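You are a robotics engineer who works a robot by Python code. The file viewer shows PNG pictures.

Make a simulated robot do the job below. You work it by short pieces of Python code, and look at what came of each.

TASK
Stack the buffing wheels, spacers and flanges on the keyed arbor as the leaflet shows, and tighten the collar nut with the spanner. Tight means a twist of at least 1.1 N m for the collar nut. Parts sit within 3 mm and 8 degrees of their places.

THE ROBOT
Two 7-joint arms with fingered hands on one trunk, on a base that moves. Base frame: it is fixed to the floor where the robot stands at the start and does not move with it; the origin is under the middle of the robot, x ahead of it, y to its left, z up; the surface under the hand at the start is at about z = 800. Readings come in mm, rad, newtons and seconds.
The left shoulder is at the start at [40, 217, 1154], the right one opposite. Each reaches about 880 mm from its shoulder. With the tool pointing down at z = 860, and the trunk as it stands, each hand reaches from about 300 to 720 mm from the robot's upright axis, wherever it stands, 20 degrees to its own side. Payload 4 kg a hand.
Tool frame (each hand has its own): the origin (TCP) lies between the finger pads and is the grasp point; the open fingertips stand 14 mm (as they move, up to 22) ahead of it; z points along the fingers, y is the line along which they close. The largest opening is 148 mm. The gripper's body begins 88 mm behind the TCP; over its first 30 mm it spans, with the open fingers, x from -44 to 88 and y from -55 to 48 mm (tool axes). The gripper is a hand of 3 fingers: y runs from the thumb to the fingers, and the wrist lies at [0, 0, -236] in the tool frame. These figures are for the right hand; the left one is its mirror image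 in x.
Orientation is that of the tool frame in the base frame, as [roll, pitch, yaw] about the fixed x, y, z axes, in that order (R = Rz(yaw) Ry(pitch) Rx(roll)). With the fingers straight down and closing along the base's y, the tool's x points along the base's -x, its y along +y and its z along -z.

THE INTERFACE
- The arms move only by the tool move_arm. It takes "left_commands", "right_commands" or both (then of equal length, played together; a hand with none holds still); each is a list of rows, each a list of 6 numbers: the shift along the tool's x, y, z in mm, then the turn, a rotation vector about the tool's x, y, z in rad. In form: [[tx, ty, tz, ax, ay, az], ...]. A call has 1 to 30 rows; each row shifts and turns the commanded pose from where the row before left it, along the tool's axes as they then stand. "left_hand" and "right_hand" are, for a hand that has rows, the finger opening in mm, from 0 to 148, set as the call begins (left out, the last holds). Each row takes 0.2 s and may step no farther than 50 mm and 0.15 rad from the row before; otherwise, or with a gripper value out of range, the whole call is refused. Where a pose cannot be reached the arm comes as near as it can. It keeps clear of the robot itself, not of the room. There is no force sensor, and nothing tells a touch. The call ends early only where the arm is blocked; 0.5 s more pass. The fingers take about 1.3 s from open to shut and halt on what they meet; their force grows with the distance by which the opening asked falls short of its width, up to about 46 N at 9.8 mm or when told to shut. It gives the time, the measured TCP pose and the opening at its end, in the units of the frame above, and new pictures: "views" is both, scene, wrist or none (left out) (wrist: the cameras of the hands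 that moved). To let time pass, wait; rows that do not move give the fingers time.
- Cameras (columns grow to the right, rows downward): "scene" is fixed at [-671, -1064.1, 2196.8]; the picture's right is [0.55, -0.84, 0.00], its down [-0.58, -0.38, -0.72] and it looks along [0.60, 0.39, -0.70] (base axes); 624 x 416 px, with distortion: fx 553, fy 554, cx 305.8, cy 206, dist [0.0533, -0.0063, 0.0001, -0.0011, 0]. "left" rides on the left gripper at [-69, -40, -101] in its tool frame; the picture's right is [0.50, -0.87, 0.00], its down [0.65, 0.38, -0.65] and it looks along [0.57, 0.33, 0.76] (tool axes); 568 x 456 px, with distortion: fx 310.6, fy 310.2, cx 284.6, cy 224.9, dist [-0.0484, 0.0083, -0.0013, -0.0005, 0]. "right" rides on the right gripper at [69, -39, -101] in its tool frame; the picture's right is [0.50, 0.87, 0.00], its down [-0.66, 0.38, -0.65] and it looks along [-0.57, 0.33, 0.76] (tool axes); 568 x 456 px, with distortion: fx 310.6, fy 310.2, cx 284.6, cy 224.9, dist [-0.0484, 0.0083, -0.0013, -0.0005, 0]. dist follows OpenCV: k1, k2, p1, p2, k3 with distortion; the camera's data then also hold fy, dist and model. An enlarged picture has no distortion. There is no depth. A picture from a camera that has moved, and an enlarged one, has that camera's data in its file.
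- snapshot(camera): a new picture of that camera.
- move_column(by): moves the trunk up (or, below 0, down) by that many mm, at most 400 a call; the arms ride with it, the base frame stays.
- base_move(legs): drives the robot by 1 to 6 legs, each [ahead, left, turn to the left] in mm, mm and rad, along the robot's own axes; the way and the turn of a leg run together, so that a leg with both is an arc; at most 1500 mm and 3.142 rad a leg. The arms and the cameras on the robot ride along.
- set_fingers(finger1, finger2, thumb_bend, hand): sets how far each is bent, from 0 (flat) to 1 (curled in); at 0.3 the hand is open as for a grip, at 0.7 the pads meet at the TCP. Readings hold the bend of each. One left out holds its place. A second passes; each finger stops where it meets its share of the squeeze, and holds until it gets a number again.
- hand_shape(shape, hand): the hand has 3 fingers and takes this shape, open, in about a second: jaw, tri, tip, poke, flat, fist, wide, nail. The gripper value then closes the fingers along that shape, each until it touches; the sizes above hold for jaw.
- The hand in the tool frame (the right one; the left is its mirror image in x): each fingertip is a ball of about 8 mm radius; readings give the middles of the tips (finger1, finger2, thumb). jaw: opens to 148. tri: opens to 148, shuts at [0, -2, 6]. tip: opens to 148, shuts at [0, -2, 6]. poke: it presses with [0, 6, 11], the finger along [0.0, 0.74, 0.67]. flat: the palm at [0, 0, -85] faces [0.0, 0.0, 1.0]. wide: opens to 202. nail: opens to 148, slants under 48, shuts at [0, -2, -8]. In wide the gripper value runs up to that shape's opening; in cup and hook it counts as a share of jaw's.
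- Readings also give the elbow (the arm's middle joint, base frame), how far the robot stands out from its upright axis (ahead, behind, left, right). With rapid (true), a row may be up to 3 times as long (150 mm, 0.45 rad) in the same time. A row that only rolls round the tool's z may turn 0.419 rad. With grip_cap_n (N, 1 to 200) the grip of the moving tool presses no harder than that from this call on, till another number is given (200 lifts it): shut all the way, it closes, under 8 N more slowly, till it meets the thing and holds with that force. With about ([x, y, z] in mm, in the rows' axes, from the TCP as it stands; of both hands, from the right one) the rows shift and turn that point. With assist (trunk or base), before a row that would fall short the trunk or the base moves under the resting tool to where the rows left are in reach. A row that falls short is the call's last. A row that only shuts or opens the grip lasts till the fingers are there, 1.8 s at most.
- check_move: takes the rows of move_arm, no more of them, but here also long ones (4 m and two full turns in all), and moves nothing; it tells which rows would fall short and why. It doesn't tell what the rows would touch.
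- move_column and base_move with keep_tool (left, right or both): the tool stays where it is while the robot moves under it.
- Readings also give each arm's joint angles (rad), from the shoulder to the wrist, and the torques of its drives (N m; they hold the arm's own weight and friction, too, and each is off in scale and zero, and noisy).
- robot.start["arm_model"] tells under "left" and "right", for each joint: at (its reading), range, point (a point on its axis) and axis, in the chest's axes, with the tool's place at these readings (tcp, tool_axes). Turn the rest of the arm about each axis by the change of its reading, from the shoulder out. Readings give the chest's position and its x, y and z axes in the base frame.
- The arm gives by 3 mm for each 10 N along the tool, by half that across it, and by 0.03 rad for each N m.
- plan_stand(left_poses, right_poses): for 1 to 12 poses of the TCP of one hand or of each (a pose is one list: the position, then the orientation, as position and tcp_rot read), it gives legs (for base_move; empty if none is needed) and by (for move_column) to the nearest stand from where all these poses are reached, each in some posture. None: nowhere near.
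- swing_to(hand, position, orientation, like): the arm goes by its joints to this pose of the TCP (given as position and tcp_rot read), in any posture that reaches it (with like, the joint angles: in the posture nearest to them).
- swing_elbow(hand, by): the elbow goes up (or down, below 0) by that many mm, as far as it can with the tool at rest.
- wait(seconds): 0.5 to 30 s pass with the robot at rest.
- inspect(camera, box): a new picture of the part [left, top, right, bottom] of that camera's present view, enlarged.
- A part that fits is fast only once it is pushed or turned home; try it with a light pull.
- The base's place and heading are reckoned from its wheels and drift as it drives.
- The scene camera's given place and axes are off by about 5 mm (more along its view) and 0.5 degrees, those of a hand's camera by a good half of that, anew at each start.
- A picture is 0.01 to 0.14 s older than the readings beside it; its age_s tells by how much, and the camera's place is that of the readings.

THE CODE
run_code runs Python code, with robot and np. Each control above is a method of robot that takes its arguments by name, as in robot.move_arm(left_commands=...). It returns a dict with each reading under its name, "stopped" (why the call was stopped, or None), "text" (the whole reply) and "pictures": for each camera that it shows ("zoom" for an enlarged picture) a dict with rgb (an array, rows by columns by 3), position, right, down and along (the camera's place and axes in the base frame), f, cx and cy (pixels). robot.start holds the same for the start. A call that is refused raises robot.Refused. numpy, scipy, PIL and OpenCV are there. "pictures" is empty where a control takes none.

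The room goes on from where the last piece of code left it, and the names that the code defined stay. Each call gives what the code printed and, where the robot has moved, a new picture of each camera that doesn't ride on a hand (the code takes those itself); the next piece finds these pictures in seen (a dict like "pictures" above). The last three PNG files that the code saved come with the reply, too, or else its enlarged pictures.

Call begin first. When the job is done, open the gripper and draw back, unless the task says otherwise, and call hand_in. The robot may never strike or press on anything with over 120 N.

Request:
begin()

```text
The code runs in /workdir/runs/start0.
time: 0.0
left_position: [450.6, -50.9, 1226.0]
left_tcp_rot: [-3.141, 0.0, -3.137]
left_grip_width: 148.0
left_shape: jaw
left_bend: [0.3, 0.3, 0.3]
left_fingertips: [[-70.8, 40.9, 6.3], [70.6, 41.2, 6.2], [-0.3, -81.9, 5.7]]
left_joint angles: [2.26, 0.009, -1.641, 1.147, -1.716, 2.241, -1.185]
left_joint torques: [11.64, 4.54, 5.1, -3.86, -0.03, -0.01, -0.06]
left_elbow: [322.9, 189.5, 1385.9]
right_position: [331.7, -407.5, 1229.2]
right_tcp_rot: [3.14, 0.001, 3.139]
right_grip_width: 148.0
right_shape: jaw
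right_bend: [0.3, 0.3, 0.3]
right_fingertips: [[71.3, 41.7, 7.1], [-71.2, 41.2, 6.1], [-0.3, -81.7, 6.5]]
right_joint angles: [0.012, 2.293, 0.353, 1.751, -1.52, 2.128, 1.211]
right_joint torques: [6.61, 10.79, 4.21, -3.6, 0.05, -0.05, 0.03]
right_elbow: [66.0, -483.4, 1403.9]
trunk travel left (down, up): [-325.0, 181.0]
robot x, y, heading: [-0.3, 0.7, -0.001]
stands out: [545.0, 276.0, 276.0, 565.0]
chest position: [3.2, -1.9, 1152.9]
chest axes: [[1.0, 0.0, -0.0034], [0.0, 1.0, 0.002], [0.0034, -0.002, 1.0]]
at 0 s; pictures: scene
```

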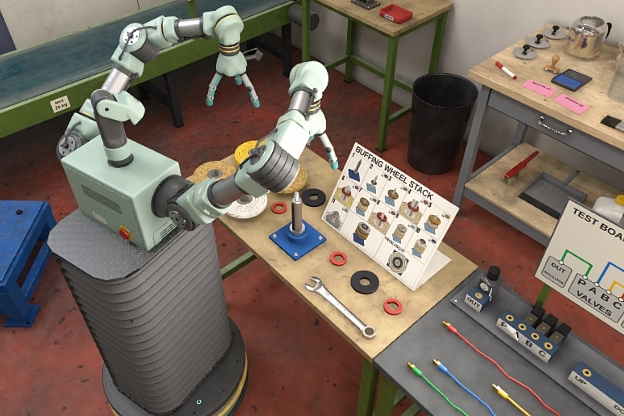

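```python
from PIL import Image
def save(p,name):
    Image.fromarray(p['rgb']).save(name)
r=robot.inspect(camera='scene',box=[315,135,465,295])
print(r['text'])
save(r['pictures']['zoom'],'a.png')
r=robot.snapshot(camera='left'); save(r['pictures']['left'],'l.png')
r=robot.snapshot(camera='right'); save(r['pictures']['right'],'r.png')
print(robot.start['arm_model'])
print(robot.start.keys())
```

```text
2.59 times; it has an f, cx and cy of its own
{'left': {'at': [2.2602, 0.0096, -1.63974, 1.14616, -1.71496, 2.24153, -1.18508], 'range': [[-1.15192, 2.96706], [-0.40143, 2.56563], [-2.56563, 2.56563], [0.03491, 2.51327], [-2.86234, 2.86234], [-2.86234, 2.86234], [-3.00197, 3.00197]], 'point': [[36.0, 148.7, 0.7], [36.0, 218.8, 0.5], [120.3, 220.0, 70.5], [318.6, 192.8, 232.4], [371.4, 125.0, 270.2], [440.1, -45.8, 312.2], [440.5, -46.1, 257.2]], 'axis': [[0.0, -1.0, 0.002], [-0.6387, 0.0015, 0.7695], [-0.7694, -0.0108, -0.6386], [0.6367, 0.0674, -0.7682], [-0.3638, 0.9046, -0.2221], [0.3216, 0.8047, 0.499], [-0.0067, 0.0041, 1.0]], 'slides': [False, False, False, False, False, False, False], 'tcp': [441.7, -46.8, 76.5], 'tool_axes': [[-1.0, -0.0011, -0.0067], [-0.001, 1.0, -0.0041], [0.0067, -0.0041, -1.0]]}, 'right': {'at': [0.01222, 2.29284, 0.35273, 1.74987, -1.52105, 2.12668, 1.21091], 'range': [[-1.15192, 2.96706], [-0.40143, 2.56563], [-2.56563, 2.56563], [0.03491, 2.51327], [-2.86234, 2.86234], [-2.86234, 2.86234], [-3.00197, 3.00197]], 'point': [[36.0, -144.1, 1.2], [36.0, -214.3, 1.4], [34.9, -296.4, 73.9], [60.3, -481.0, 251.5], [146.9, -470.1, 286.0], [320.9, -402.3, 314.5], [321.3, -402.5, 259.5]], 'axis': [[0.0, -1.0, 0.002], [-0.9999, 0.0, -0.0157], [-0.0104, -0.7492, 0.6623], [-0.3564, 0.6216, 0.6976], [0.9212, 0.3587, 0.1511], [0.3102, 0.8085, -0.5001],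 [0.007, -0.0026, -1.0]], 'slides': [False, False, False, False, False, False, False], 'tcp': [322.6, -403.0, 78.8], 'tool_axes': [[-1.0, 0.0021, -0.007], [0.0021, 1.0, -0.0026], [0.007, -0.0026, -1.0]]}}
dict_keys(['stopped', 'text', 'time', 'left_position', 'left_tcp_rot', 'left_grip_width', 'left_shape', 'left_bend', 'left_fingertips', 'left_joint angles', 'left_joint torques', 'left_elbow', 'right_position', 'right_tcp_rot', 'right_grip_width', 'right_shape', 'right_bend', 'right_fingertips', 'right_joint angles', 'right_joint torques', 'right_elbow', 'trunk travel left (down, up)', 'robot x, y, heading', 'stands out', 'chest position', 'chest axes', 'pictures', 'arm_model'])
at 0 s; pictures: a.png, l.png, r.png
```

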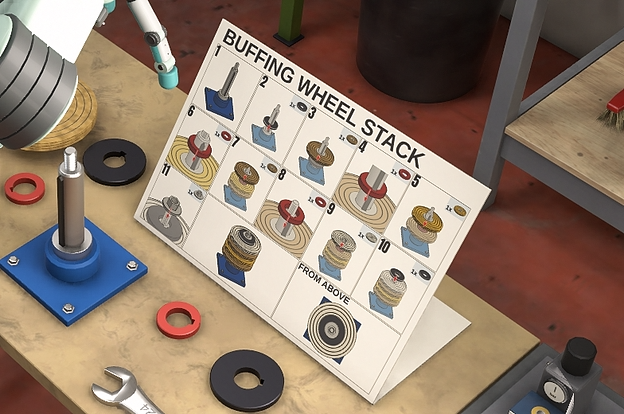

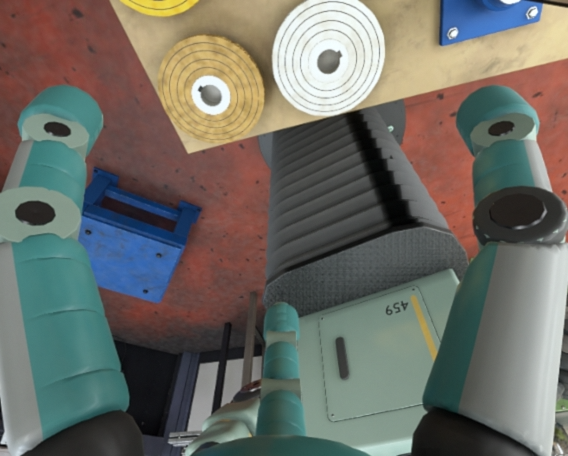

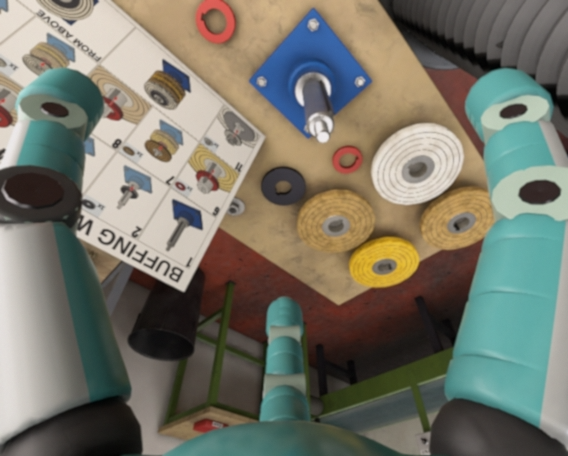

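```python
import cv2
from scipy.spatial.transform import Rotation as Rot
np.set_printoptions(precision=3,suppress=True,linewidth=150)
p=robot.snapshot(camera='right')['pictures']['right']
print({k:v for k,v in p.items() if k!='rgb'})
r=robot.inspect(camera='scene',box=[325,150,405,230]); z=r['pictures']['zoom']; save(z,'a.png')
print({k:v for k,v in z.items() if k!='rgb'}, z['rgb'].shape)
r=robot.inspect(camera='scene',box=[380,170,460,250]); save(r['pictures']['zoom'],'b.png')
r=robot.inspect(camera='right',box=[220,110,500,310]); save(r['pictures']['zoom'],'c.png')
```

```text
{'position': array([ 262.6, -446.9, 1327.2]), 'right': array([-0.498,  0.867,  0.   ]), 'down': array([0.656, 0.377, 0.654]), 'along': array([ 0.567,  0.326, -0.757]), 'f': 310.6, 'cx': 284.6, 'cy': 224.9, 'fy': 310.2, 'dist': array([-0.048,  0.008, -0.001, -0.001,  0.   ]), 'model': 'radial', 'age_s': 0.039}
{'position': array([ -671. , -1064.1,  2196.8]), 'right': array([ 0.548, -0.837,  0.   ]), 'down': array([-0.583, -0.382, -0.717]), 'along': array([ 0.6  ,  0.393, -0.697]), 'f': 2865.7, 'cx': 5.5, 'cy': 289.5, 'age_s': 0.082} (414, 624, 3)
at 0 s; pictures: a.png, b.png, c.png
```

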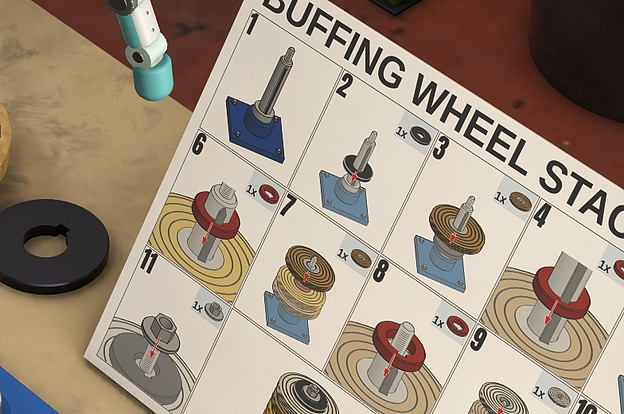

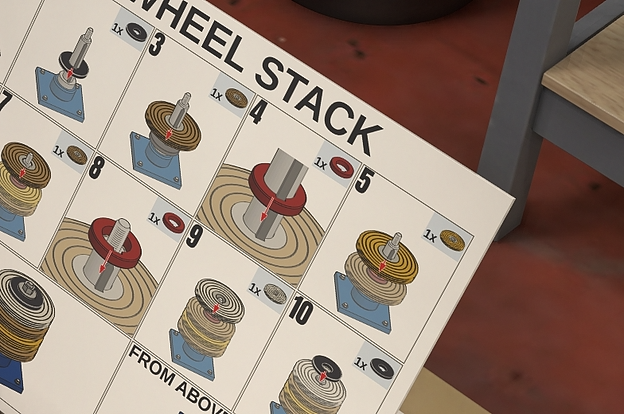

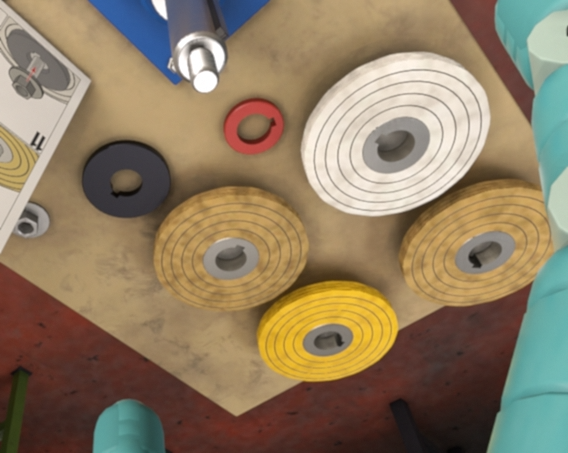

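```python
def Kd(p):
    K=np.array([[p['f'],0,p['cx']],[0,p.get('fy',p['f']),p['cy']],[0,0,1.]])
    d=np.array(p['dist'],float) if 'dist' in p and p['dist'] is not None else np.zeros(5)
    return K,d
def camR(p):
    M=np.array([p['right'],p['down'],p['along']],float).T
    u,s,vt=np.linalg.svd(M); return u@vt
def rays(p,uv):
    uv=np.array(uv,float).reshape(-1,1,2)
    K,d=Kd(p)
    n=cv2.undistortPoints(uv,K,d).reshape(-1,2)
    v=np.c_[n,np.ones(len(n))]@camR(p).T
    return v/np.linalg.norm(v,axis=1)[:,None]
def onz(p,uv,z):
    v=rays(p,uv); o=np.array(p['position'],float)
    t=(z-o[2])/v[:,2]
    out=o+v*t[:,None]
    return out[0] if len(out)==1 else out
def proj(p,P):
    P=np.array(P,float).reshape(-1,3)
    K,d=Kd(p)
    c=(P-np.array(p['position']))@camR(p)
    uv,_=cv2.projectPoints(c.reshape(-1,1,3),np.zeros(3),np.zeros(3),K,d)
    uv=uv.reshape(-1,2)
    return uv[0] if len(uv)==1 else uv
def tri(obs):
    A=np.zeros((3,3));b=np.zeros(3)
    for p,uv in obs:
        v=rays(p,uv)[0];M=np.eye(3)-np.outer(v,v);A+=M;b+=M@np.array(p['position'])
    x=np.linalg.solve(A,b)
    res=[np.linalg.norm(np.cross(x-np.array(p['position']),rays(p,uv)[0])) for p,uv in obs]
    return x,np.array(res)
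def ortho(p,z,x0,x1,y0,y1,s=2.0):
    # top view, image up=+x, image left=+y
    H=int((x1-x0)*s);W=int((y1-y0)*s)
    xs=x1-(np.arange(H)+.5)/s; ys=y1-(np.arange(W)+.5)/s
    X,Y=np.meshgrid(xs,ys,indexing='ij')
    P=np.stack([X,Y,np.full_like(X,z)],-1).reshape(-1,3)
    c=(P-np.array(p['position']))@camR(p)
    K,d=Kd(p)
    x=c[:,0]/c[:,2];y=c[:,1]/c[:,2];r2=x*x+y*y
    k=1+d[0]*r2+d[1]*r2**2+d[4]*r2**3
    xd=x*k+2*d[2]*x*y+d[3]*(r2+2*x*x); yd=y*k+d[2]*(r2+2*y*y)+2*d[3]*x*y
    u=(K[0,0]*xd+K[0,2]).reshape(H,W).astype(np.float32);v=(K[1,1]*yd+K[1,2]).reshape(H,W).astype(np.float32)
    u[(c[:,2]<=0).reshape(H,W)]=-10
    return cv2.remap(np.ascontiguousarray(p['rgb']),u,v,cv2.INTER_CUBIC)
def grid(img,x0,x1,y0,y1,s,step=50):
    img=img.copy()
    for x in range(int(np.ceil(x0/step))*step,int(x1)+1,step):
        v=int((x1-x)*s); cv2.line(img,(0,v),(img.shape[1],v),(0,255,255),1); cv2.putText(img,str(x),(2,v-2),0,0.4,(0,255,0),1)
    for y in range(int(np.ceil(y0/step))*step,int(y1)+1,step):
        u=int((y1-y)*s); cv2.line(img,(u,0),(u,img.shape[0]),(0,255,255),1); cv2.putText(img,str(y),(u+2,12),0,0.4,(0,255,0),1)
    return img
def sv(img,name): Image.fromarray(img).save(name)
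S0=robot.snapshot(camera='scene')['pictures']['scene']
R0=robot.snapshot(camera='right')['pictures']['right']
L0=robot.snapshot(camera='left')['pictures']['left']
b=(150,800,-800,200)
sv(grid(ortho(S0,800,*b,1.0),*b,1.0,100),'a.png')
sv(grid(ortho(R0,800,*b,1.0),*b,1.0,100),'b.png')
sv(grid(ortho(L0,800,*b,1.0),*b,1.0,100),'c.png')
print(tri([(S0,(297,194)),(R0,(322,136))]))
print(tri([(S0,(278,207.5)),(R0,(347,159))]))
print(tri([(S0,(313,197)),(R0,(283,186))]))
print(tri([(S0,(338,258)),(R0,(215,20))]))
```

```text
(array([ 365.994, -347.31 , 1024.061]), array([4.078, 4.078]))
(array([ 443.482, -215.285,  830.794]), array([1.249, 1.249]))
(array([ 552.72 , -288.36 ,  832.002]), array([4.311, 4.311]))
(array([ 367.645, -504.179,  815.195]), array([4.52, 4.52]))
at 0 s; pictures: a.png, b.png, c.png
```

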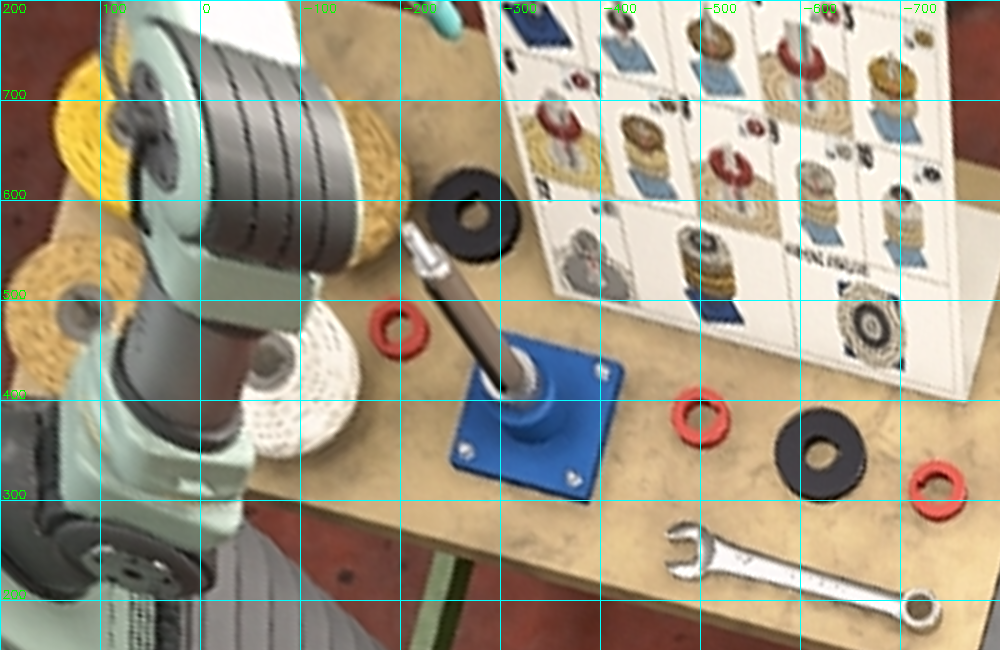

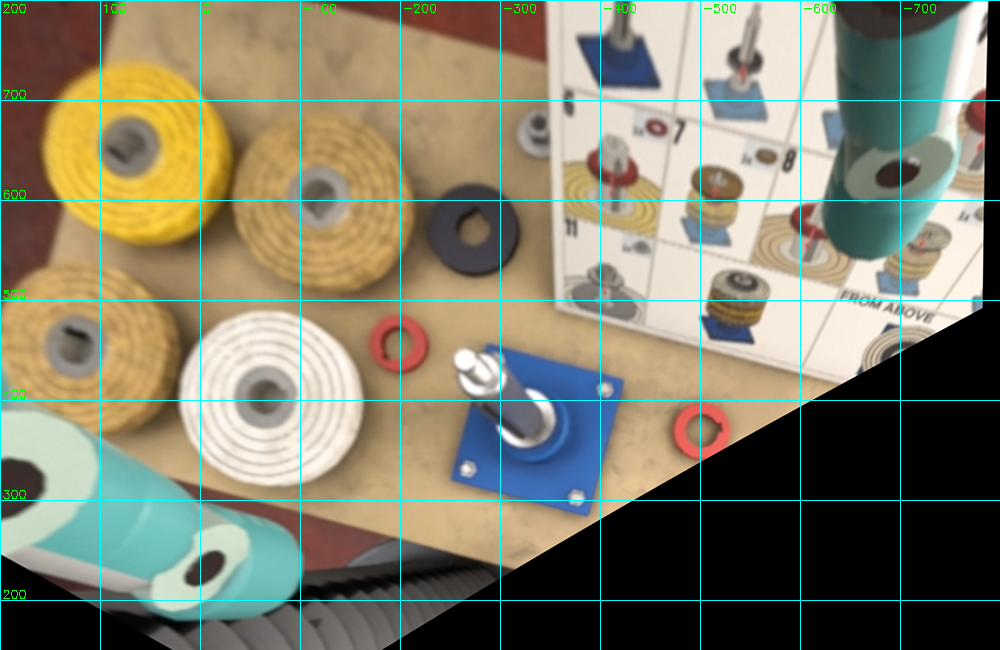

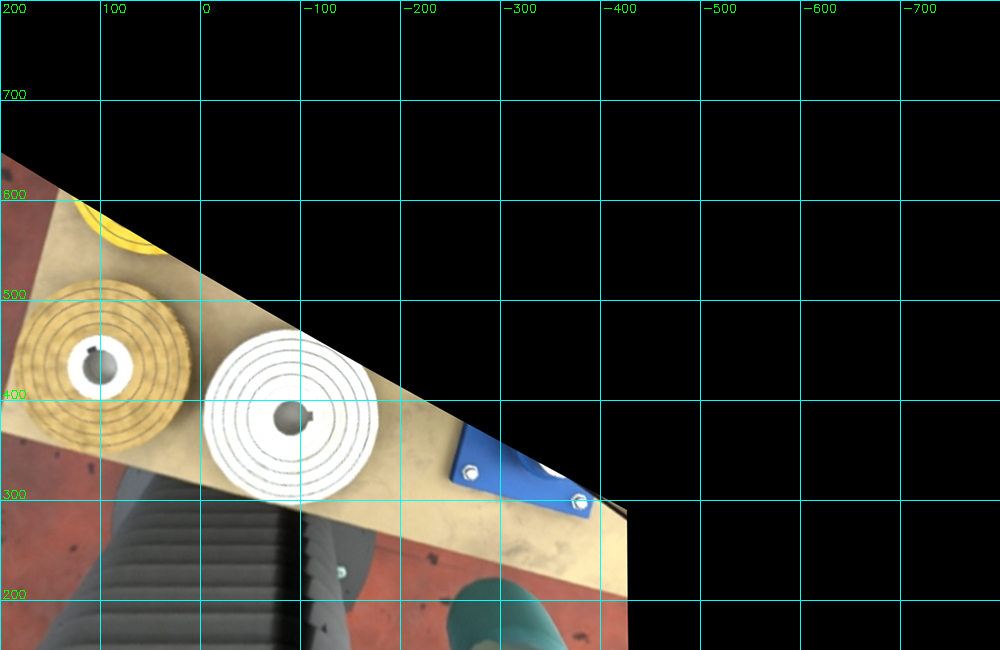

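```python
ST={'r':robot.start}
def upd(r): ST['r']=r; return r
def pose(h):
    r=ST['r']; return np.array(r[h+'_position'],float), Rot.from_euler('xyz',r[h+'_tcp_rot']).as_matrix()
RD=np.array([[-1,0,0],[0,1,0],[0,0,-1.]])
def Rz(a): return Rot.from_euler('z',a,degrees=True).as_matrix()
def Ry(a): return Rot.from_euler('y',a,degrees=True).as_matrix()
def Rx(a): return Rot.from_euler('x',a,degrees=True).as_matrix()
def down(yaw): return Rz(yaw)@RD
def yawof(R): 
    M=R@RD.T; return np.degrees(np.arctan2(M[1,0]-M[0,1],M[0,0]+M[1,1]))
def mkrows(p0,R0,p1,R1,step=40,astep=0.12,n=None):
    rv=Rot.from_matrix(R0.T@R1).as_rotvec()
    d=np.array(p1,float)-p0
    if n is None: n=int(max(1,np.ceil(np.linalg.norm(d)/step),np.ceil(np.linalg.norm(rv)/astep)))
    rows=[];R=R0.copy()
    for i in range(n):
        rows.append([float(x) for x in list(R.T@d/n)+list(rv/n)])
        R=R@Rot.from_rotvec(rv/n).as_matrix()
    return rows
def info(h):
    r=ST['r'];p,R=pose(h)
    print(h,'t',r['time'],'p',p,'yaw %.1f'%yawof(R),'z',R[:,2],'w',r[h+'_grip_width'],'q',np.array(r[h+'_joint angles']),'stop',r['stopped'])
def go(h,p1=None,R1=None,step=40,astep=0.12,grip=None,quiet=False,**kw):
    p0,R0=pose(h)
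    if p1 is None:p1=p0
    if R1 is None:R1=R0
    rows=mkrows(p0,R0,p1,R1,step,astep)
    for i in range(0,len(rows),30):
        a={h+'_commands':rows[i:i+30]}
        if grip is not None: a[h+'_hand']=grip
        r=upd(robot.move_arm(**a,**kw))
        if r['stopped']: break
    if not quiet or r['stopped']: info(h)
    return r
def chk(h,*poses):
    p0,R0=pose(h);rows=[]
    for p1,R1 in poses:
        rows+=mkrows(p0,R0,p1,R1,n=1);p0=np.array(p1,float);R0=R1
    r=robot.check_move(**{h+'_commands':rows}); print(r['text']); return r
def snap(c): return robot.snapshot(camera=c)['pictures'][c]
def zoom(c,box): return robot.inspect(camera=c,box=[int(x) for x in box])['pictures']['zoom']
def zoomat(c,P,half,base=None):
    base=base or snap(c); u,v=proj(base,P)
    H,W=base['rgb'].shape[:2]; hw=half*W/H
    u=min(max(u,hw),W-hw);v=min(max(v,half),H-half)
    return zoom(c,[round(u-hw),round(v-half),round(u+hw),round(v+half)])
def eul(R): return [float(x) for x in Rot.from_matrix(R).as_euler('xyz')]
z=zoom('right',[240,0,400,160]);save(z,'a.png')
z=zoom('scene',[262,185,332,265]);save(z,'b.png')
z=zoom('scene',[295,245,415,345]);save(z,'c.png')
chk('right',([331,-407,1229],down(-60)),([331,-407,1229],down(-120)))
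chk('right',([331,-407,1229],down(60)),([331,-407,1229],down(120)))
```

```text
every row is in reach
right fingertips at the last pose, as now bent (base frame): [[400.0, -365.0, 1223.0], [329.0, -488.0, 1223.0], [258.0, -365.0, 1223.0]]
every row is in reach
right fingertips at the last pose, as now bent (base frame): [[329.0, -488.0, 1223.0], [258.0, -365.0, 1223.0], [400.0, -365.0, 1223.0]]
at 0 s; pictures: scene, a.png, b.png, c.png
```

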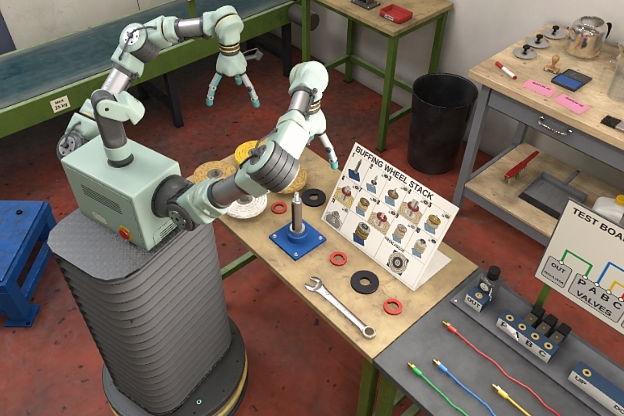

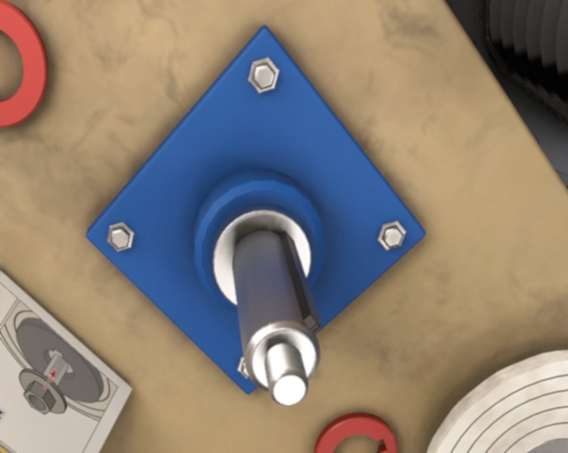

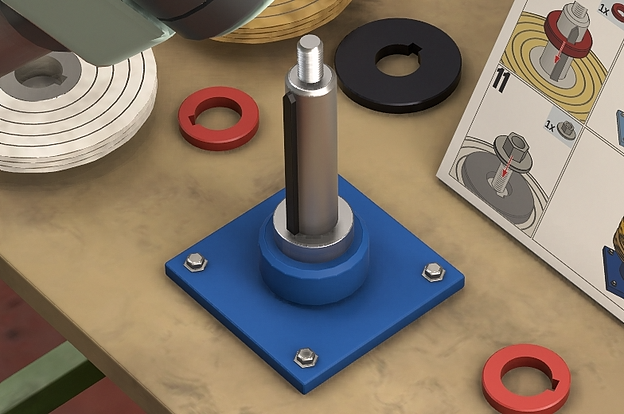

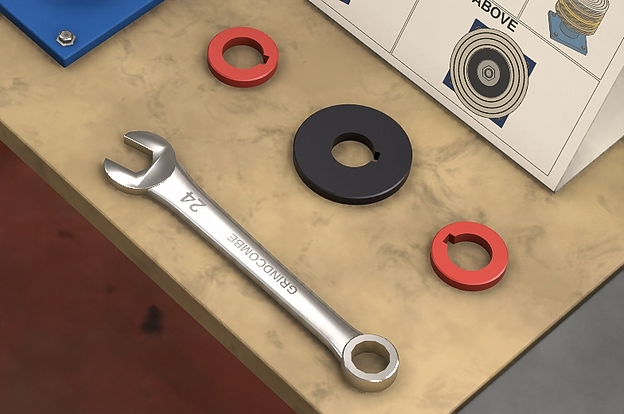

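```python
print('leaflet TL',tri([(S0,(355.5,142)),(R0,(186,291))]))
print('leaflet BL',tri([(S0,(321,220)),(R0,(265,137))]))
V=[]
def rec(h,tag=''):
    p=snap(h); pp,R=pose(h); p['tcp']=pp;p['R']=R;p['h']=h;p['tag']=tag; V.append(p); return p
rec('right');rec('left')
go('right',[300,-380,1180],down(-30)); save(rec('right'),'a.png')
go('right',[330,-300,1180],down(-75)); save(rec('right'),'b.png')
go('right',[400,-270,1180],down(-120)); save(rec('right'),'c.png')
```

```text
leaflet TL (array([ 675.221, -384.328, 1037.5  ]), array([3.299, 3.299]))
leaflet BL (array([ 494.785, -359.056,  802.572]), array([4.595, 4.595]))
right t 2.3 p [ 298.5 -380.2 1179.3] yaw -30.0 z [-0.003  0.001 -1.   ] w 148.0 q [ 0.082  2.194  0.354  2.021 -1.489  2.009  1.991] stop None
right t 4.3 p [ 330.  -299.1 1182. ] yaw -75.1 z [ 0.003  0.001 -1.   ] w 148.0 q [-0.108  2.382  0.513  2.033 -1.258  1.759  3.016] stop None
right t 5.5 p [ 339.9 -296.5 1182.3] yaw -81.3 z [-0.006  0.001 -1.   ] w 148.0 q [-0.056  2.559  0.311  1.997 -1.059  1.587  3.011] stop None
at 6 s; pictures: scene, a.png, b.png, c.png
```

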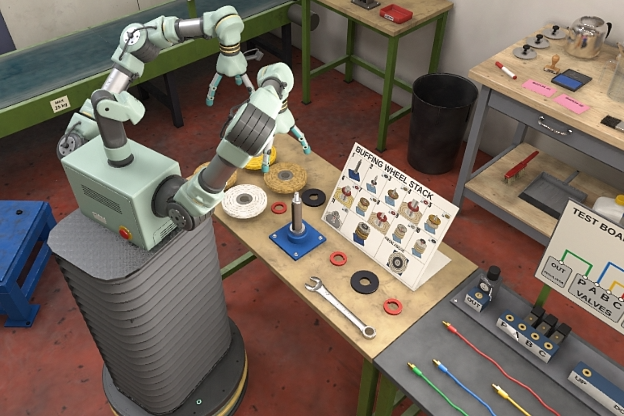

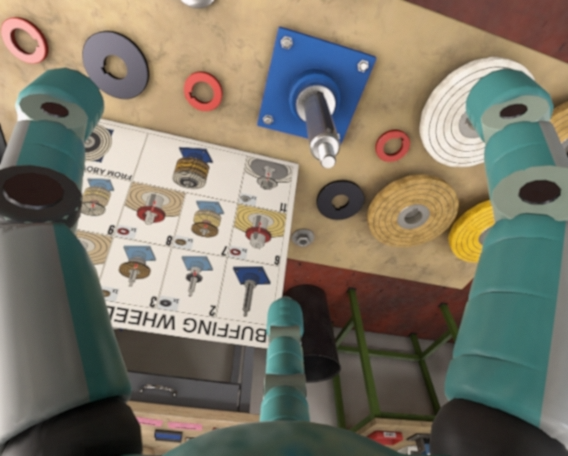

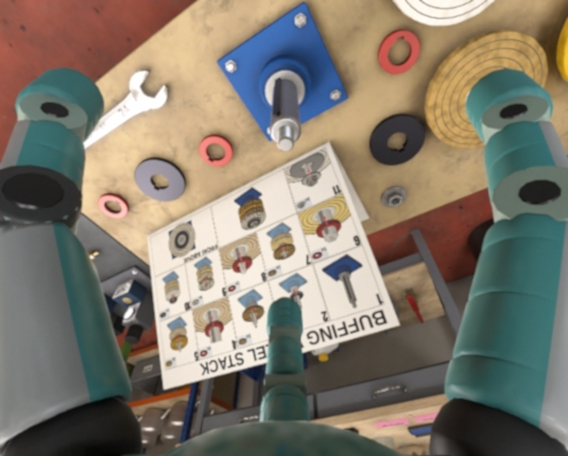

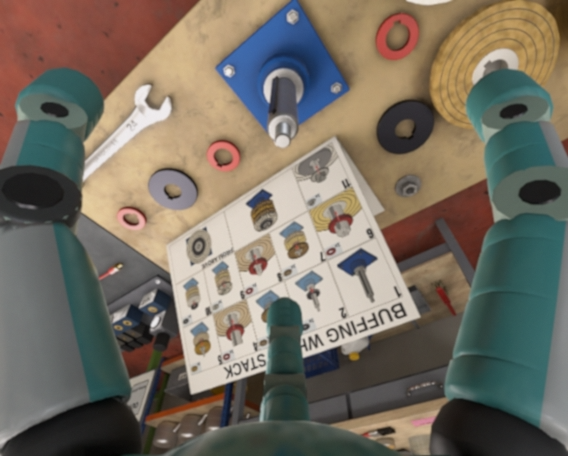

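```python
AB=np.array([368,-340,850.])
Z=[]
def recz(h,P,half,tag=''):
    b=snap(h); z=zoomat(h,P,half,b); pp,R=pose(h); z['tcp']=pp;z['R']=R;z['h']=h;z['tag']=tag; Z.append(z); return z
recz('right',AB,85)
go('right',[290,-380,1170],down(-30)); rec('right'); recz('right',AB,85)
go('right',[330,-440,1170],down(20)); rec('right'); save(recz('right',AB,85),'a.png')
go('right',[400,-450,1170],down(70)); rec('right'); save(recz('right',AB,85),'b.png')
go('right',[450,-400,1170],down(120)); rec('right'); save(recz('right',AB,85),'c.png')
```

```text
right t 7.7 p [ 291.  -379.4 1169.4] yaw -29.9 z [ 0.     0.003 -1.   ] w 148.0 q [ 0.145  2.243  0.236  2.07  -1.408  1.89   2.012] stop None
right t 9.9 p [ 330.9 -440.2 1169.4] yaw 19.8 z [ 0.004 -0.003 -1.   ] w 148.0 q [ 0.063  2.224  0.176  1.85  -1.517  1.941  0.92 ] stop None
right t 12.3 p [ 399.1 -451.  1170.5] yaw 70.2 z [ 0.001 -0.001 -1.   ] w 148.0 q [-0.199  2.297  0.281  1.611 -1.471  1.888 -0.045] stop None
right t 14.4 p [ 450.8 -399.1 1169.7] yaw 120.1 z [-0.007 -0.001 -1.   ] w 148.0 q [-0.401  2.4    0.45   1.515 -1.407  1.854 -0.826] stop None
at 14 s; pictures: scene, a.png, b.png, c.png
```

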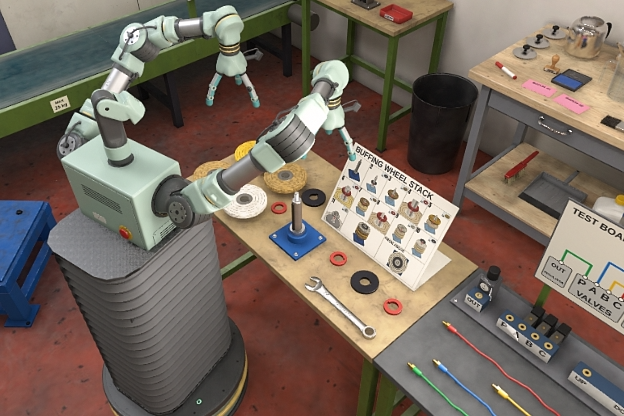

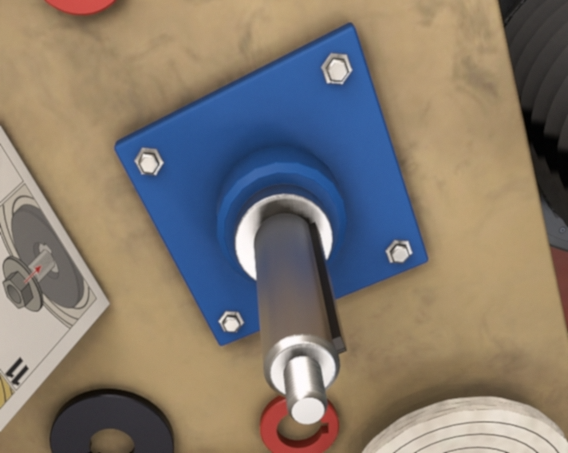

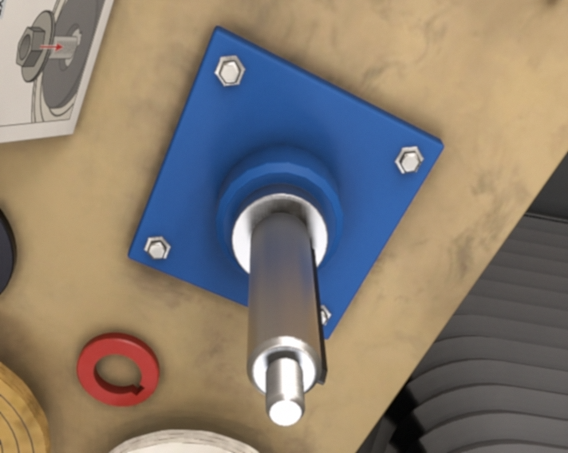

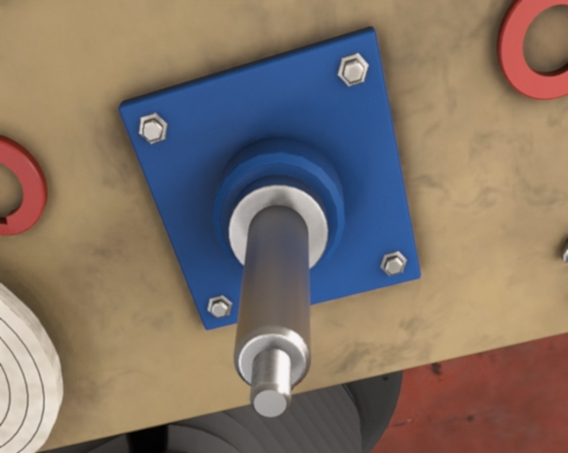

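```python
go('right',[480,-320,1170],down(170)); rec('right'); save(recz('right',AB,85),'c.png')
save(Z[0],'a.png');save(Z[1],'b.png')
for z in Z: print(z['tcp'],z['position'],z['f'],z['cx'],z['cy'], z['R'].T@(z['position']-z['tcp']), z['R'].T@z['along'])
```

```text
right t 16.6 p [ 480.2 -320.4 1170.7] yaw 169.6 z [-0.001  0.002 -1.   ] w 148.0 q [-0.576  2.456  0.744  1.51  -1.477  1.904 -1.499] stop None
[ 339.9 -296.5 1182.3] [ 290.9 -233.9 1284. ] 800.5 295.9 584.6 [  69.509  -39.51  -101.342] [-0.564  0.33   0.757]
[ 291.  -379.4 1169.4] [ 212.1 -379.6 1270.9] 802.9 207.6 530.5 [  68.41   -39.223 -101.534] [-0.565  0.325  0.758]
[ 330.9 -440.2 1169.4] [ 279.9 -500.4 1271.2] 806.8 212.8 489.1 [  68.072  -39.832 -101.823] [-0.566  0.329  0.756]
[ 399.1 -451.  1170.5] [ 413.3 -527.4 1271.9] 810.9 263.7 465.8 [  67.189  -39.377 -101.27 ] [-0.566  0.328  0.757]
[ 450.8 -399.1 1169.7] [ 520.6 -437.6 1269.7] 809.7 302.6 492.0 [  67.991  -40.455 -100.473] [-0.568  0.327  0.755]
[ 480.2 -320.4 1170.7] [ 552.7 -292.7 1271.9] 810.9 314.9 471.1 [  66.228  -40.46  -101.202] [-0.565  0.328  0.757]
at 17 s; pictures: scene, c.png, a.png, b.png
```

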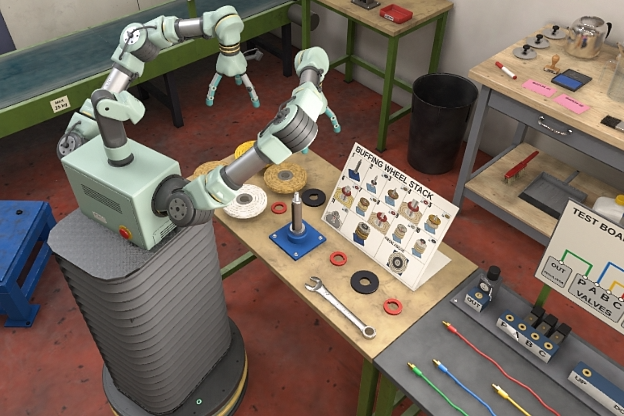

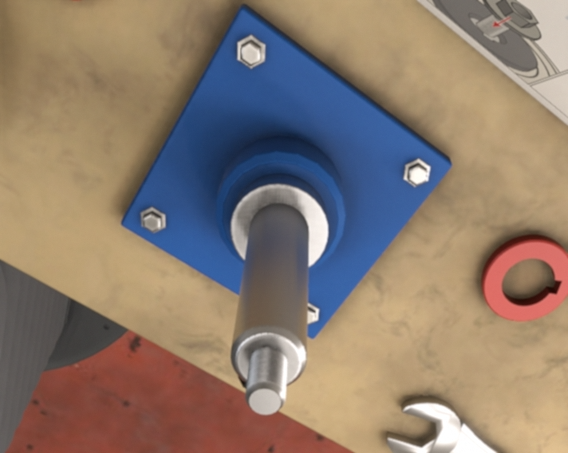

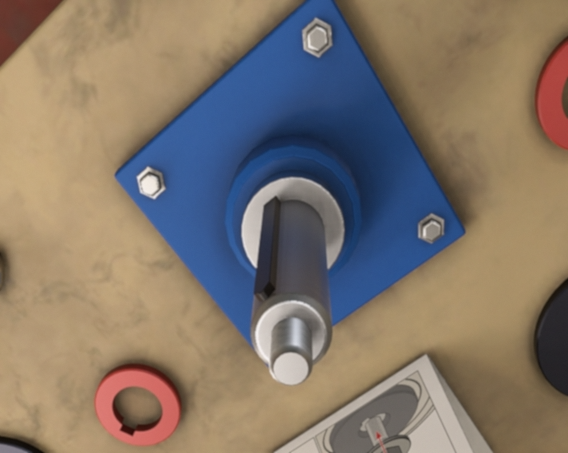

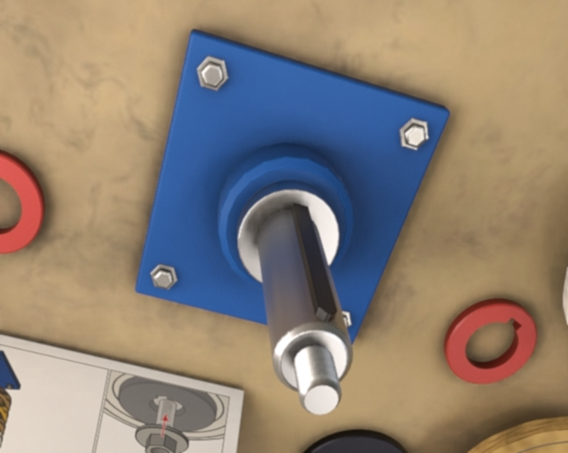

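```python
from scipy.optimize import least_squares
OB=[{'A':(317,37),'B':(150,182),'D':(431,228),'T':(290,367)},
{'B':(212,73),'A':(413,133),'C':(163,276),'T':(321,399)},
{'B':(337,67),'C':(148,161),'A':(399,251),'D':(231,321),'T':(307,410)},
{'C':(229,70),'B':(409,159),'D':(157,247),'T':(286,412)},
{'C':(352,69),'D':(152,128),'B':(393,263),'A':(219,306),'T':(270,402)},
{'D':(250,51),'C':(417,172),'A':(152,220),'T':(264,401)}]
names='ABCDT'
X0={n:tri([(Z[i],o[n]) for i,o in enumerate(OB) if n in o]) for n in names}
for n in names: print(n,X0[n])
def corr(p,c):
    q=dict(p);Rc=camR(p); Rn=Rc@Rot.from_rotvec(c[3:6]).as_matrix()
    q['position']=np.array(p['position'])+Rc@c[:3]; q['right'],q['down'],q['along']=Rn.T
    return q
NOMP=np.array([69,-39,-101.])
RCT=np.mean([z['R'].T@camR(z) for z in Z],0); u,s,vt=np.linalg.svd(RCT);RCT=u@vt
def fromtcp(z):
    q=dict(z);q['position']=z['tcp']+z['R']@NOMP; q['right'],q['down'],q['along']=(z['R']@RCT).T; return q
for mode in (0,1):
    ZZ=[z if mode==0 else fromtcp(z) for z in Z[:6]]
    def f(x):
        r=[]
        for z,o in zip(ZZ,OB):
            q=corr(z,x[:6])
            for n,uv in o.items():
                k=names.index(n); r+=list(proj(q,x[6+3*k:9+3*k])-uv)
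        return np.r_[r,x[:3]/3,x[3:6]/0.005]
    s=least_squares(f,np.r_[np.zeros(6),np.concatenate([X0[n][0] for n in names])],x_scale=np.r_[1,1,1,.003,.003,.003,np.ones(15)])
    print(mode,s.x[:3],s.x[3:6]*1000,'\n',s.x[6:].reshape(-1,3),np.std(s.fun[:-6]))
    if mode==0: s0=s
```

```text
A (array([ 330.357, -268.821,  809.493]), array([0.69 , 0.149, 0.416, 1.01 , 1.197]))
B (array([ 302.002, -376.287,  808.765]), array([0.337, 0.431, 0.078, 0.246, 0.624]))
C (array([ 409.546, -404.903,  809.911]), array([0.462, 0.477, 0.326, 0.586, 0.624]))
D (array([ 437.809, -297.058,  809.144]), array([0.777, 0.527, 0.077, 0.738, 1.049]))
T (array([ 369.972, -336.747, 1012.061]), array([0.834, 0.379, 0.833, 0.317, 0.976, 0.982]))
0 [-1.56   2.28   1.779] [-1.664  6.235 -6.751] 
 [[ 330.719 -271.259  819.64 ]
 [ 303.877 -376.8    819.317]
 [ 409.366 -403.765  819.953]
 [ 436.11  -297.968  819.65 ]
 [ 370.075 -337.388 1017.494]] 0.8058140917781723
1 [-1.603  3.779  0.838] [-4.839  1.554 -1.984] 
 [[ 332.121 -273.023  825.878]
 [ 304.777 -377.387  826.702]
 [ 409.442 -404.512  826.39 ]
 [ 436.41  -300.197  825.637]
 [ 370.376 -338.491 1021.01 ]] 0.8693890623356332
at 17 s; pictures: none, as the robot has not moved
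```

```python
go('right',[430,-420,1170],down(90)); 
go('right',[400,-440,1100],down(90)); rec('right'); save(recz('right',AB,100),'a.png')
R1=Rz(90)@Ry(0)@RD
# tilt so that the camera looks more level / more steeply
def tiltR(yaw,t):
    # t>0: the camera looks more steeply down
    R=down(yaw); ax=R@RCT[:,0]
    return Rot.from_rotvec(ax*np.radians(t)).as_matrix()@R
for t in (20,-20): print(t,(tiltR(90,t)@RCT[:,2]))
for name,P in dict(white=(385,-85),tan1=(575,-125),tan2=(435,100),yellow=(620,45),nut=(650,-340),sp=(310,-730),span=(220,-600)).items():
    o=robot.plan_stand(right_poses=[[P[0],P[1],815]+eul(down(60)),[P[0],P[1],1050]+eul(down(60))])
    print(name,o['text'] if o else None)
```

```text
right t 19.5 p [ 428.6 -419.9 1171.6] yaw 90.2 z [ 0.002  0.003 -1.   ] w 148.0 q [-0.372  2.274  0.539  1.566 -1.58   1.984 -0.321] stop None
right t 20.5 p [ 401.3 -442.7 1098.3] yaw 90.2 z [ 0.004  0.    -1.   ] w 148.0 q [-0.344  2.089  0.485  1.777 -1.686  1.885 -0.19 ] stop None
20 [-0.178  0.308 -0.935]
-20 [-0.438  0.756 -0.487]
white legs: []
by: 100.0
tan1 legs: [[0.0, 0.0, 0.262]]
by: 0.0
tan2 legs: []
by: 0.0
yellow legs: [[75.0, 150.0, 0.0], [0.0, 0.0, 0.262]]
by: 0.0
nut legs: [[0.0, -75.0, 0.0], [0.0, 0.0, 0.524]]
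by: 0.0
sp legs: [[0.0, -150.0, 0.0]]
by: 0.0
span legs: []
by: 0.0
at 21 s; pictures: scene, a.png
```

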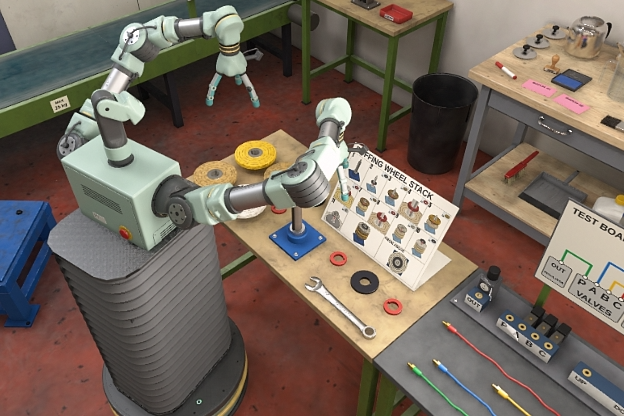

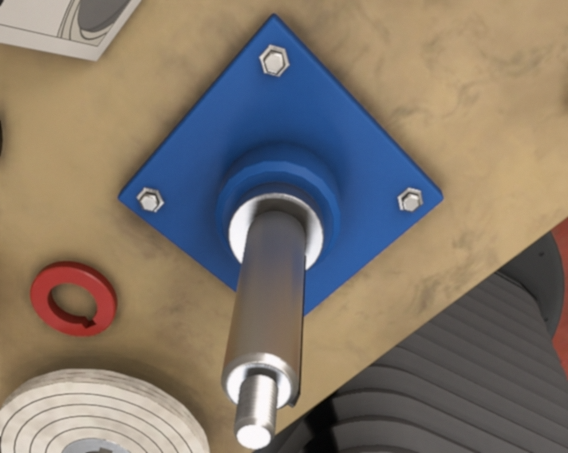

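```python
go('right',[380,-400,1130],tiltR(60,25)); rec('right'); save(recz('right',AB,100),'a.png')
go('right',[370,-500,1090],tiltR(60,0)); rec('right'); recz('right',AB,100)
go('right',[340,-480,1040],tiltR(40,-22)); rec('right'); save(recz('right',AB+[0,0,50],140),'b.png')
go('right',[340,-450,1260],tiltR(40,15)); rec('right'); save(recz('right',AB,75),'c.png')
```

```text
right t 22.3 p [ 380.  -396.7 1129.8] yaw 59.7 z [ 0.    -0.426 -0.905] w 148.0 q [-0.354  2.361  0.553  2.047 -1.848  1.972  0.665] stop None
right t 23.7 p [ 371.  -501.3 1089.5] yaw 60.2 z [-0.003  0.003 -1.   ] w 148.0 q [-0.162  1.981  0.309  1.74  -1.805  1.986  0.145] stop None
right t 25.3 p [ 341.  -479.2 1043.1] yaw 39.9 z [ 0.126  0.351 -0.928] w 148.0 q [ 0.129  1.422  0.433  1.817 -2.211  2.473  0.283] stop None
right t 27.2 p [ 338.6 -449.8 1257.7] yaw 40.1 z [-0.083 -0.245 -0.966] w 148.0 q [-0.066  2.417  0.358  1.613 -1.806  2.356  0.246] stop None
at 27 s; pictures: scene, a.png, b.png, c.png
```

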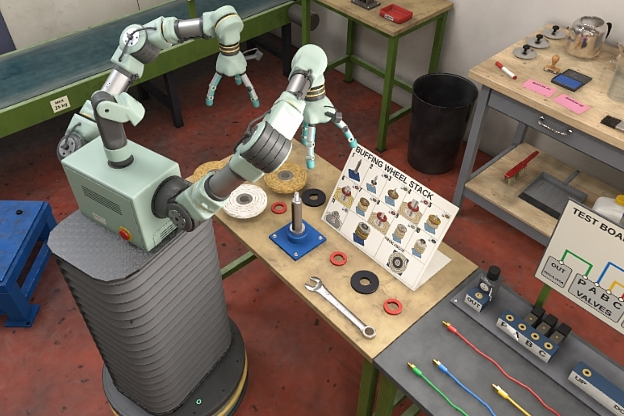

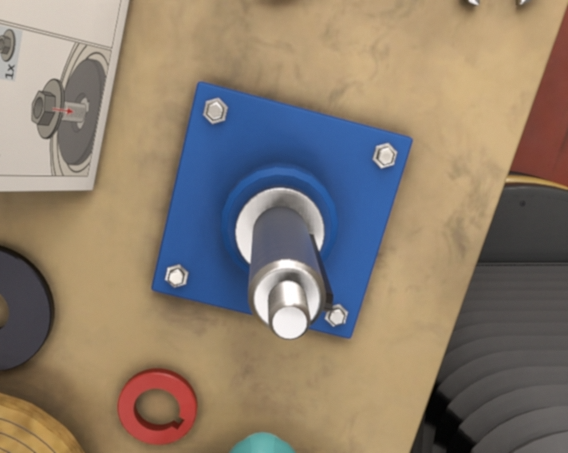

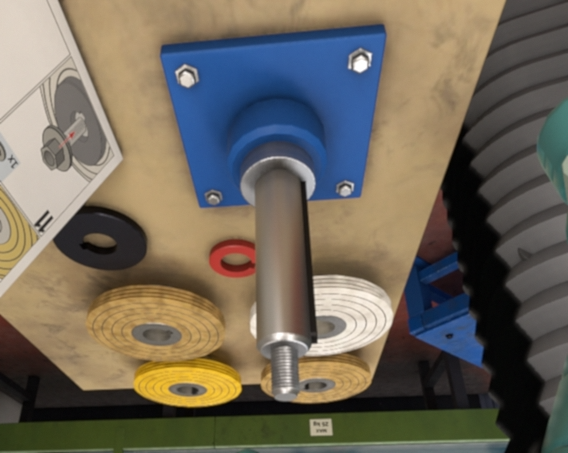

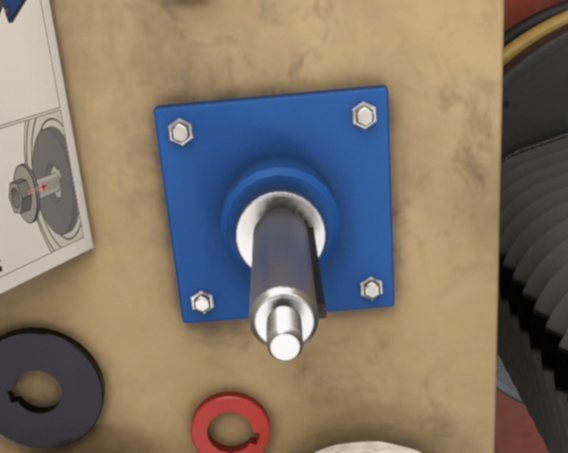

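```python
OB+= [{'C':(274,60),'D':(150,200),'B':(410,199),'T':(254,436)},
{'C':(215,110),'B':(385,155),'D':(176,275),'A':(336,316),'T':(289,321)},
{},
{'C':(187,76),'B':(360,61),'D':(213,198),'A':(345,189),'T':(286,395)},
{'C':(180,132),'B':(364,115),'D':(202,302),'A':(371,289),'T':(285,346)}]
print(len(Z),len(OB))
for mode in (0,1):
    ZZ=[z if mode==0 else fromtcp(z) for z in Z]
    def f(x):
        r=[]
        for z,o in zip(ZZ,OB):
            q=corr(z,x[:6])
            for n,uv in o.items():
                k=names.index(n); r+=list(proj(q,x[6+3*k:9+3*k])-uv)
        return np.r_[r,x[:3]/3,x[3:6]/0.005]
    s=least_squares(f,np.r_[np.zeros(6),np.concatenate([X0[n][0] for n in names])],x_scale=np.r_[1,1,1,.003,.003,.003,np.ones(15)])
    print(mode,s.x[:3],s.x[3:6]*1000,'\n',s.x[6:].reshape(-1,3),np.std(s.fun[:-6]))
    print(np.sqrt(np.diag(np.linalg.inv(s.jac.T@s.jac))))
    if mode==0: s0=s
print(s0.fun)
for z in Z: print(z['R'].T@(z['position']-z['tcp']), Rot.from_matrix(RCT.T@z['R'].T@camR(z)).as_rotvec()*1000)
```

```text
11 11
0 [-1.384  1.864  0.736] [-0.651  5.955 -6.953] 
 [[ 330.242 -270.407  816.029]
 [ 303.128 -376.944  814.81 ]
 [ 409.693 -404.253  815.497]
 [ 436.682 -297.594  815.84 ]
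 [ 369.997 -337.252 1015.556]] 0.9280703158123345
[0.405 0.746 1.041 0.001 0.001 0.002 0.349 0.417 1.033 0.329 0.263 1.028 0.24  0.249 1.008 0.303 0.363 1.016 0.178 0.193 0.699]
1 [-1.505  0.087  5.003] [-2.119  1.764 -3.608] 
 [[ 331.597 -272.257  816.883]
 [ 304.335 -377.508  816.392]
 [ 409.724 -404.714  816.53 ]
 [ 436.732 -299.621  816.529]
 [ 370.338 -338.444 1013.495]] 0.9227098229547526
[0.401 0.739 1.032 0.001 0.001 0.002 0.344 0.413 1.019 0.324 0.259 1.014 0.238 0.246 0.994 0.301 0.358 1.    0.176 0.191 0.691]
[-1.05   0.537 -0.181 -0.089 -1.514  0.786 -1.377  1.174 -0.584 -0.792  0.48   0.261 -0.345  0.375 -1.    -0.642 -0.126 -0.163  0.61  -0.77   0.503
 -0.14   0.361 -0.133  1.57  -0.733  0.051 -1.505 -0.295 -1.104 -0.421 -0.286 -1.273 -1.176 -0.152  0.021 -0.475  0.501 -0.717 -0.274 -0.49   1.193
 -1.194  0.971  1.093 -1.62   0.435 -1.354  0.487 -1.752  0.846 -2.59   1.311  1.158  1.146  0.667  1.104  1.17   1.279 -0.073 -1.34  -0.296 -1.61
 -0.447 -0.756  0.571 -0.654 -1.029  0.841  0.081  0.537  1.238 -0.121  0.681  1.068 -0.345  0.335  0.236 -0.835  1.452  0.596  0.524  0.458  0.898
  0.572  0.993  0.846  0.24   0.418  2.601 -0.461  0.621  0.245 -0.13   1.191 -1.391]
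[  69.509  -39.51  -101.342] [ 0.143  2.769 -1.796]
[  68.41   -39.223 -101.534] [ 2.255 -1.754  1.442]
[  68.072  -39.832 -101.823] [-0.785  0.608  1.698]
[  67.189  -39.377 -101.27 ] [-0.234  0.18   0.732]
[  67.991  -40.455 -100.473] [-1.724 -1.75   0.647]
[  66.228  -40.46  -101.202] [ 0.344 -0.054 -2.723]
[  67.549  -39.611 -102.158] [ 0.719 -1.026  1.602]
[  68.355  -39.823 -101.921] [2.021 0.874 1.425]
[  67.951  -39.771 -101.412] [ 1.003 -1.704  2.206]
[  69.137  -39.178 -100.53 ] [-0.371 -2.895  0.582]
[  69.811  -40.289 -100.874] [-2.296 -2.222  1.458]
at 27 s; pictures: none, as the robot has not moved
```

```python
CAL={'right':s0.x[:6].copy(),'left':np.zeros(6),'scene':np.zeros(6)}
def cz(z,h=None): return corr(z,CAL[h or z['h']])
AX=np.array([370.0,-337.25])
def circ(c,r,z,n=90):
    a=np.linspace(0,2*np.pi,n); return np.c_[c[0]+r*np.cos(a),c[1]+r*np.sin(a),np.full(n,z)]
def over(p,curves,sc=2,col=(0,255,0)):
    img=cv2.resize(p['rgb'],None,fx=sc,fy=sc,interpolation=cv2.INTER_CUBIC)
    for c in curves:
        uv=(proj(p,c).reshape(-1,2)+.5)*sc-.5
        if len(uv)==1: cv2.drawMarker(img,tuple(int(round(t)) for t in uv[0]),col,cv2.MARKER_CROSS,12,1)
        else: cv2.polylines(img,[np.round(uv*16).astype(np.int32)],False,col,1,cv2.LINE_AA,4)
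    return img
def recc(h,P,half): return cz(recz(h,P,half))
go('right',[330,-400,1120],down(0))
go('right',[335,-290,1100],down(-70))
k1=recc('right',[370,-337,985],45)
k2=recc('right',[370,-337,860],45)
cs=[circ(AX,8,1014),circ(AX,16,985),circ(AX,25,852),circ(AX,16,852)]
sv(over(k1,cs),'a.png');sv(over(k2,cs),'b.png');sv(over(cz(Z[9]),cs),'c.png')
```

```text
right t 29.0 p [ 328.8 -399.5 1119.2] yaw -0.1 z [-0.005 -0.006 -1.   ] w 148.0 q [-0.199  1.977  0.614  2.037 -1.773  2.133  1.51 ] stop None
right t 33.3 p [ 335.4 -290.7 1101.8] yaw -69.6 z [-0.001  0.006 -1.   ] w 148.0 q [-0.124  2.552  0.239  2.199 -1.047  1.257  3.023] stop None
at 33 s; pictures: scene, a.png, b.png, c.png
```

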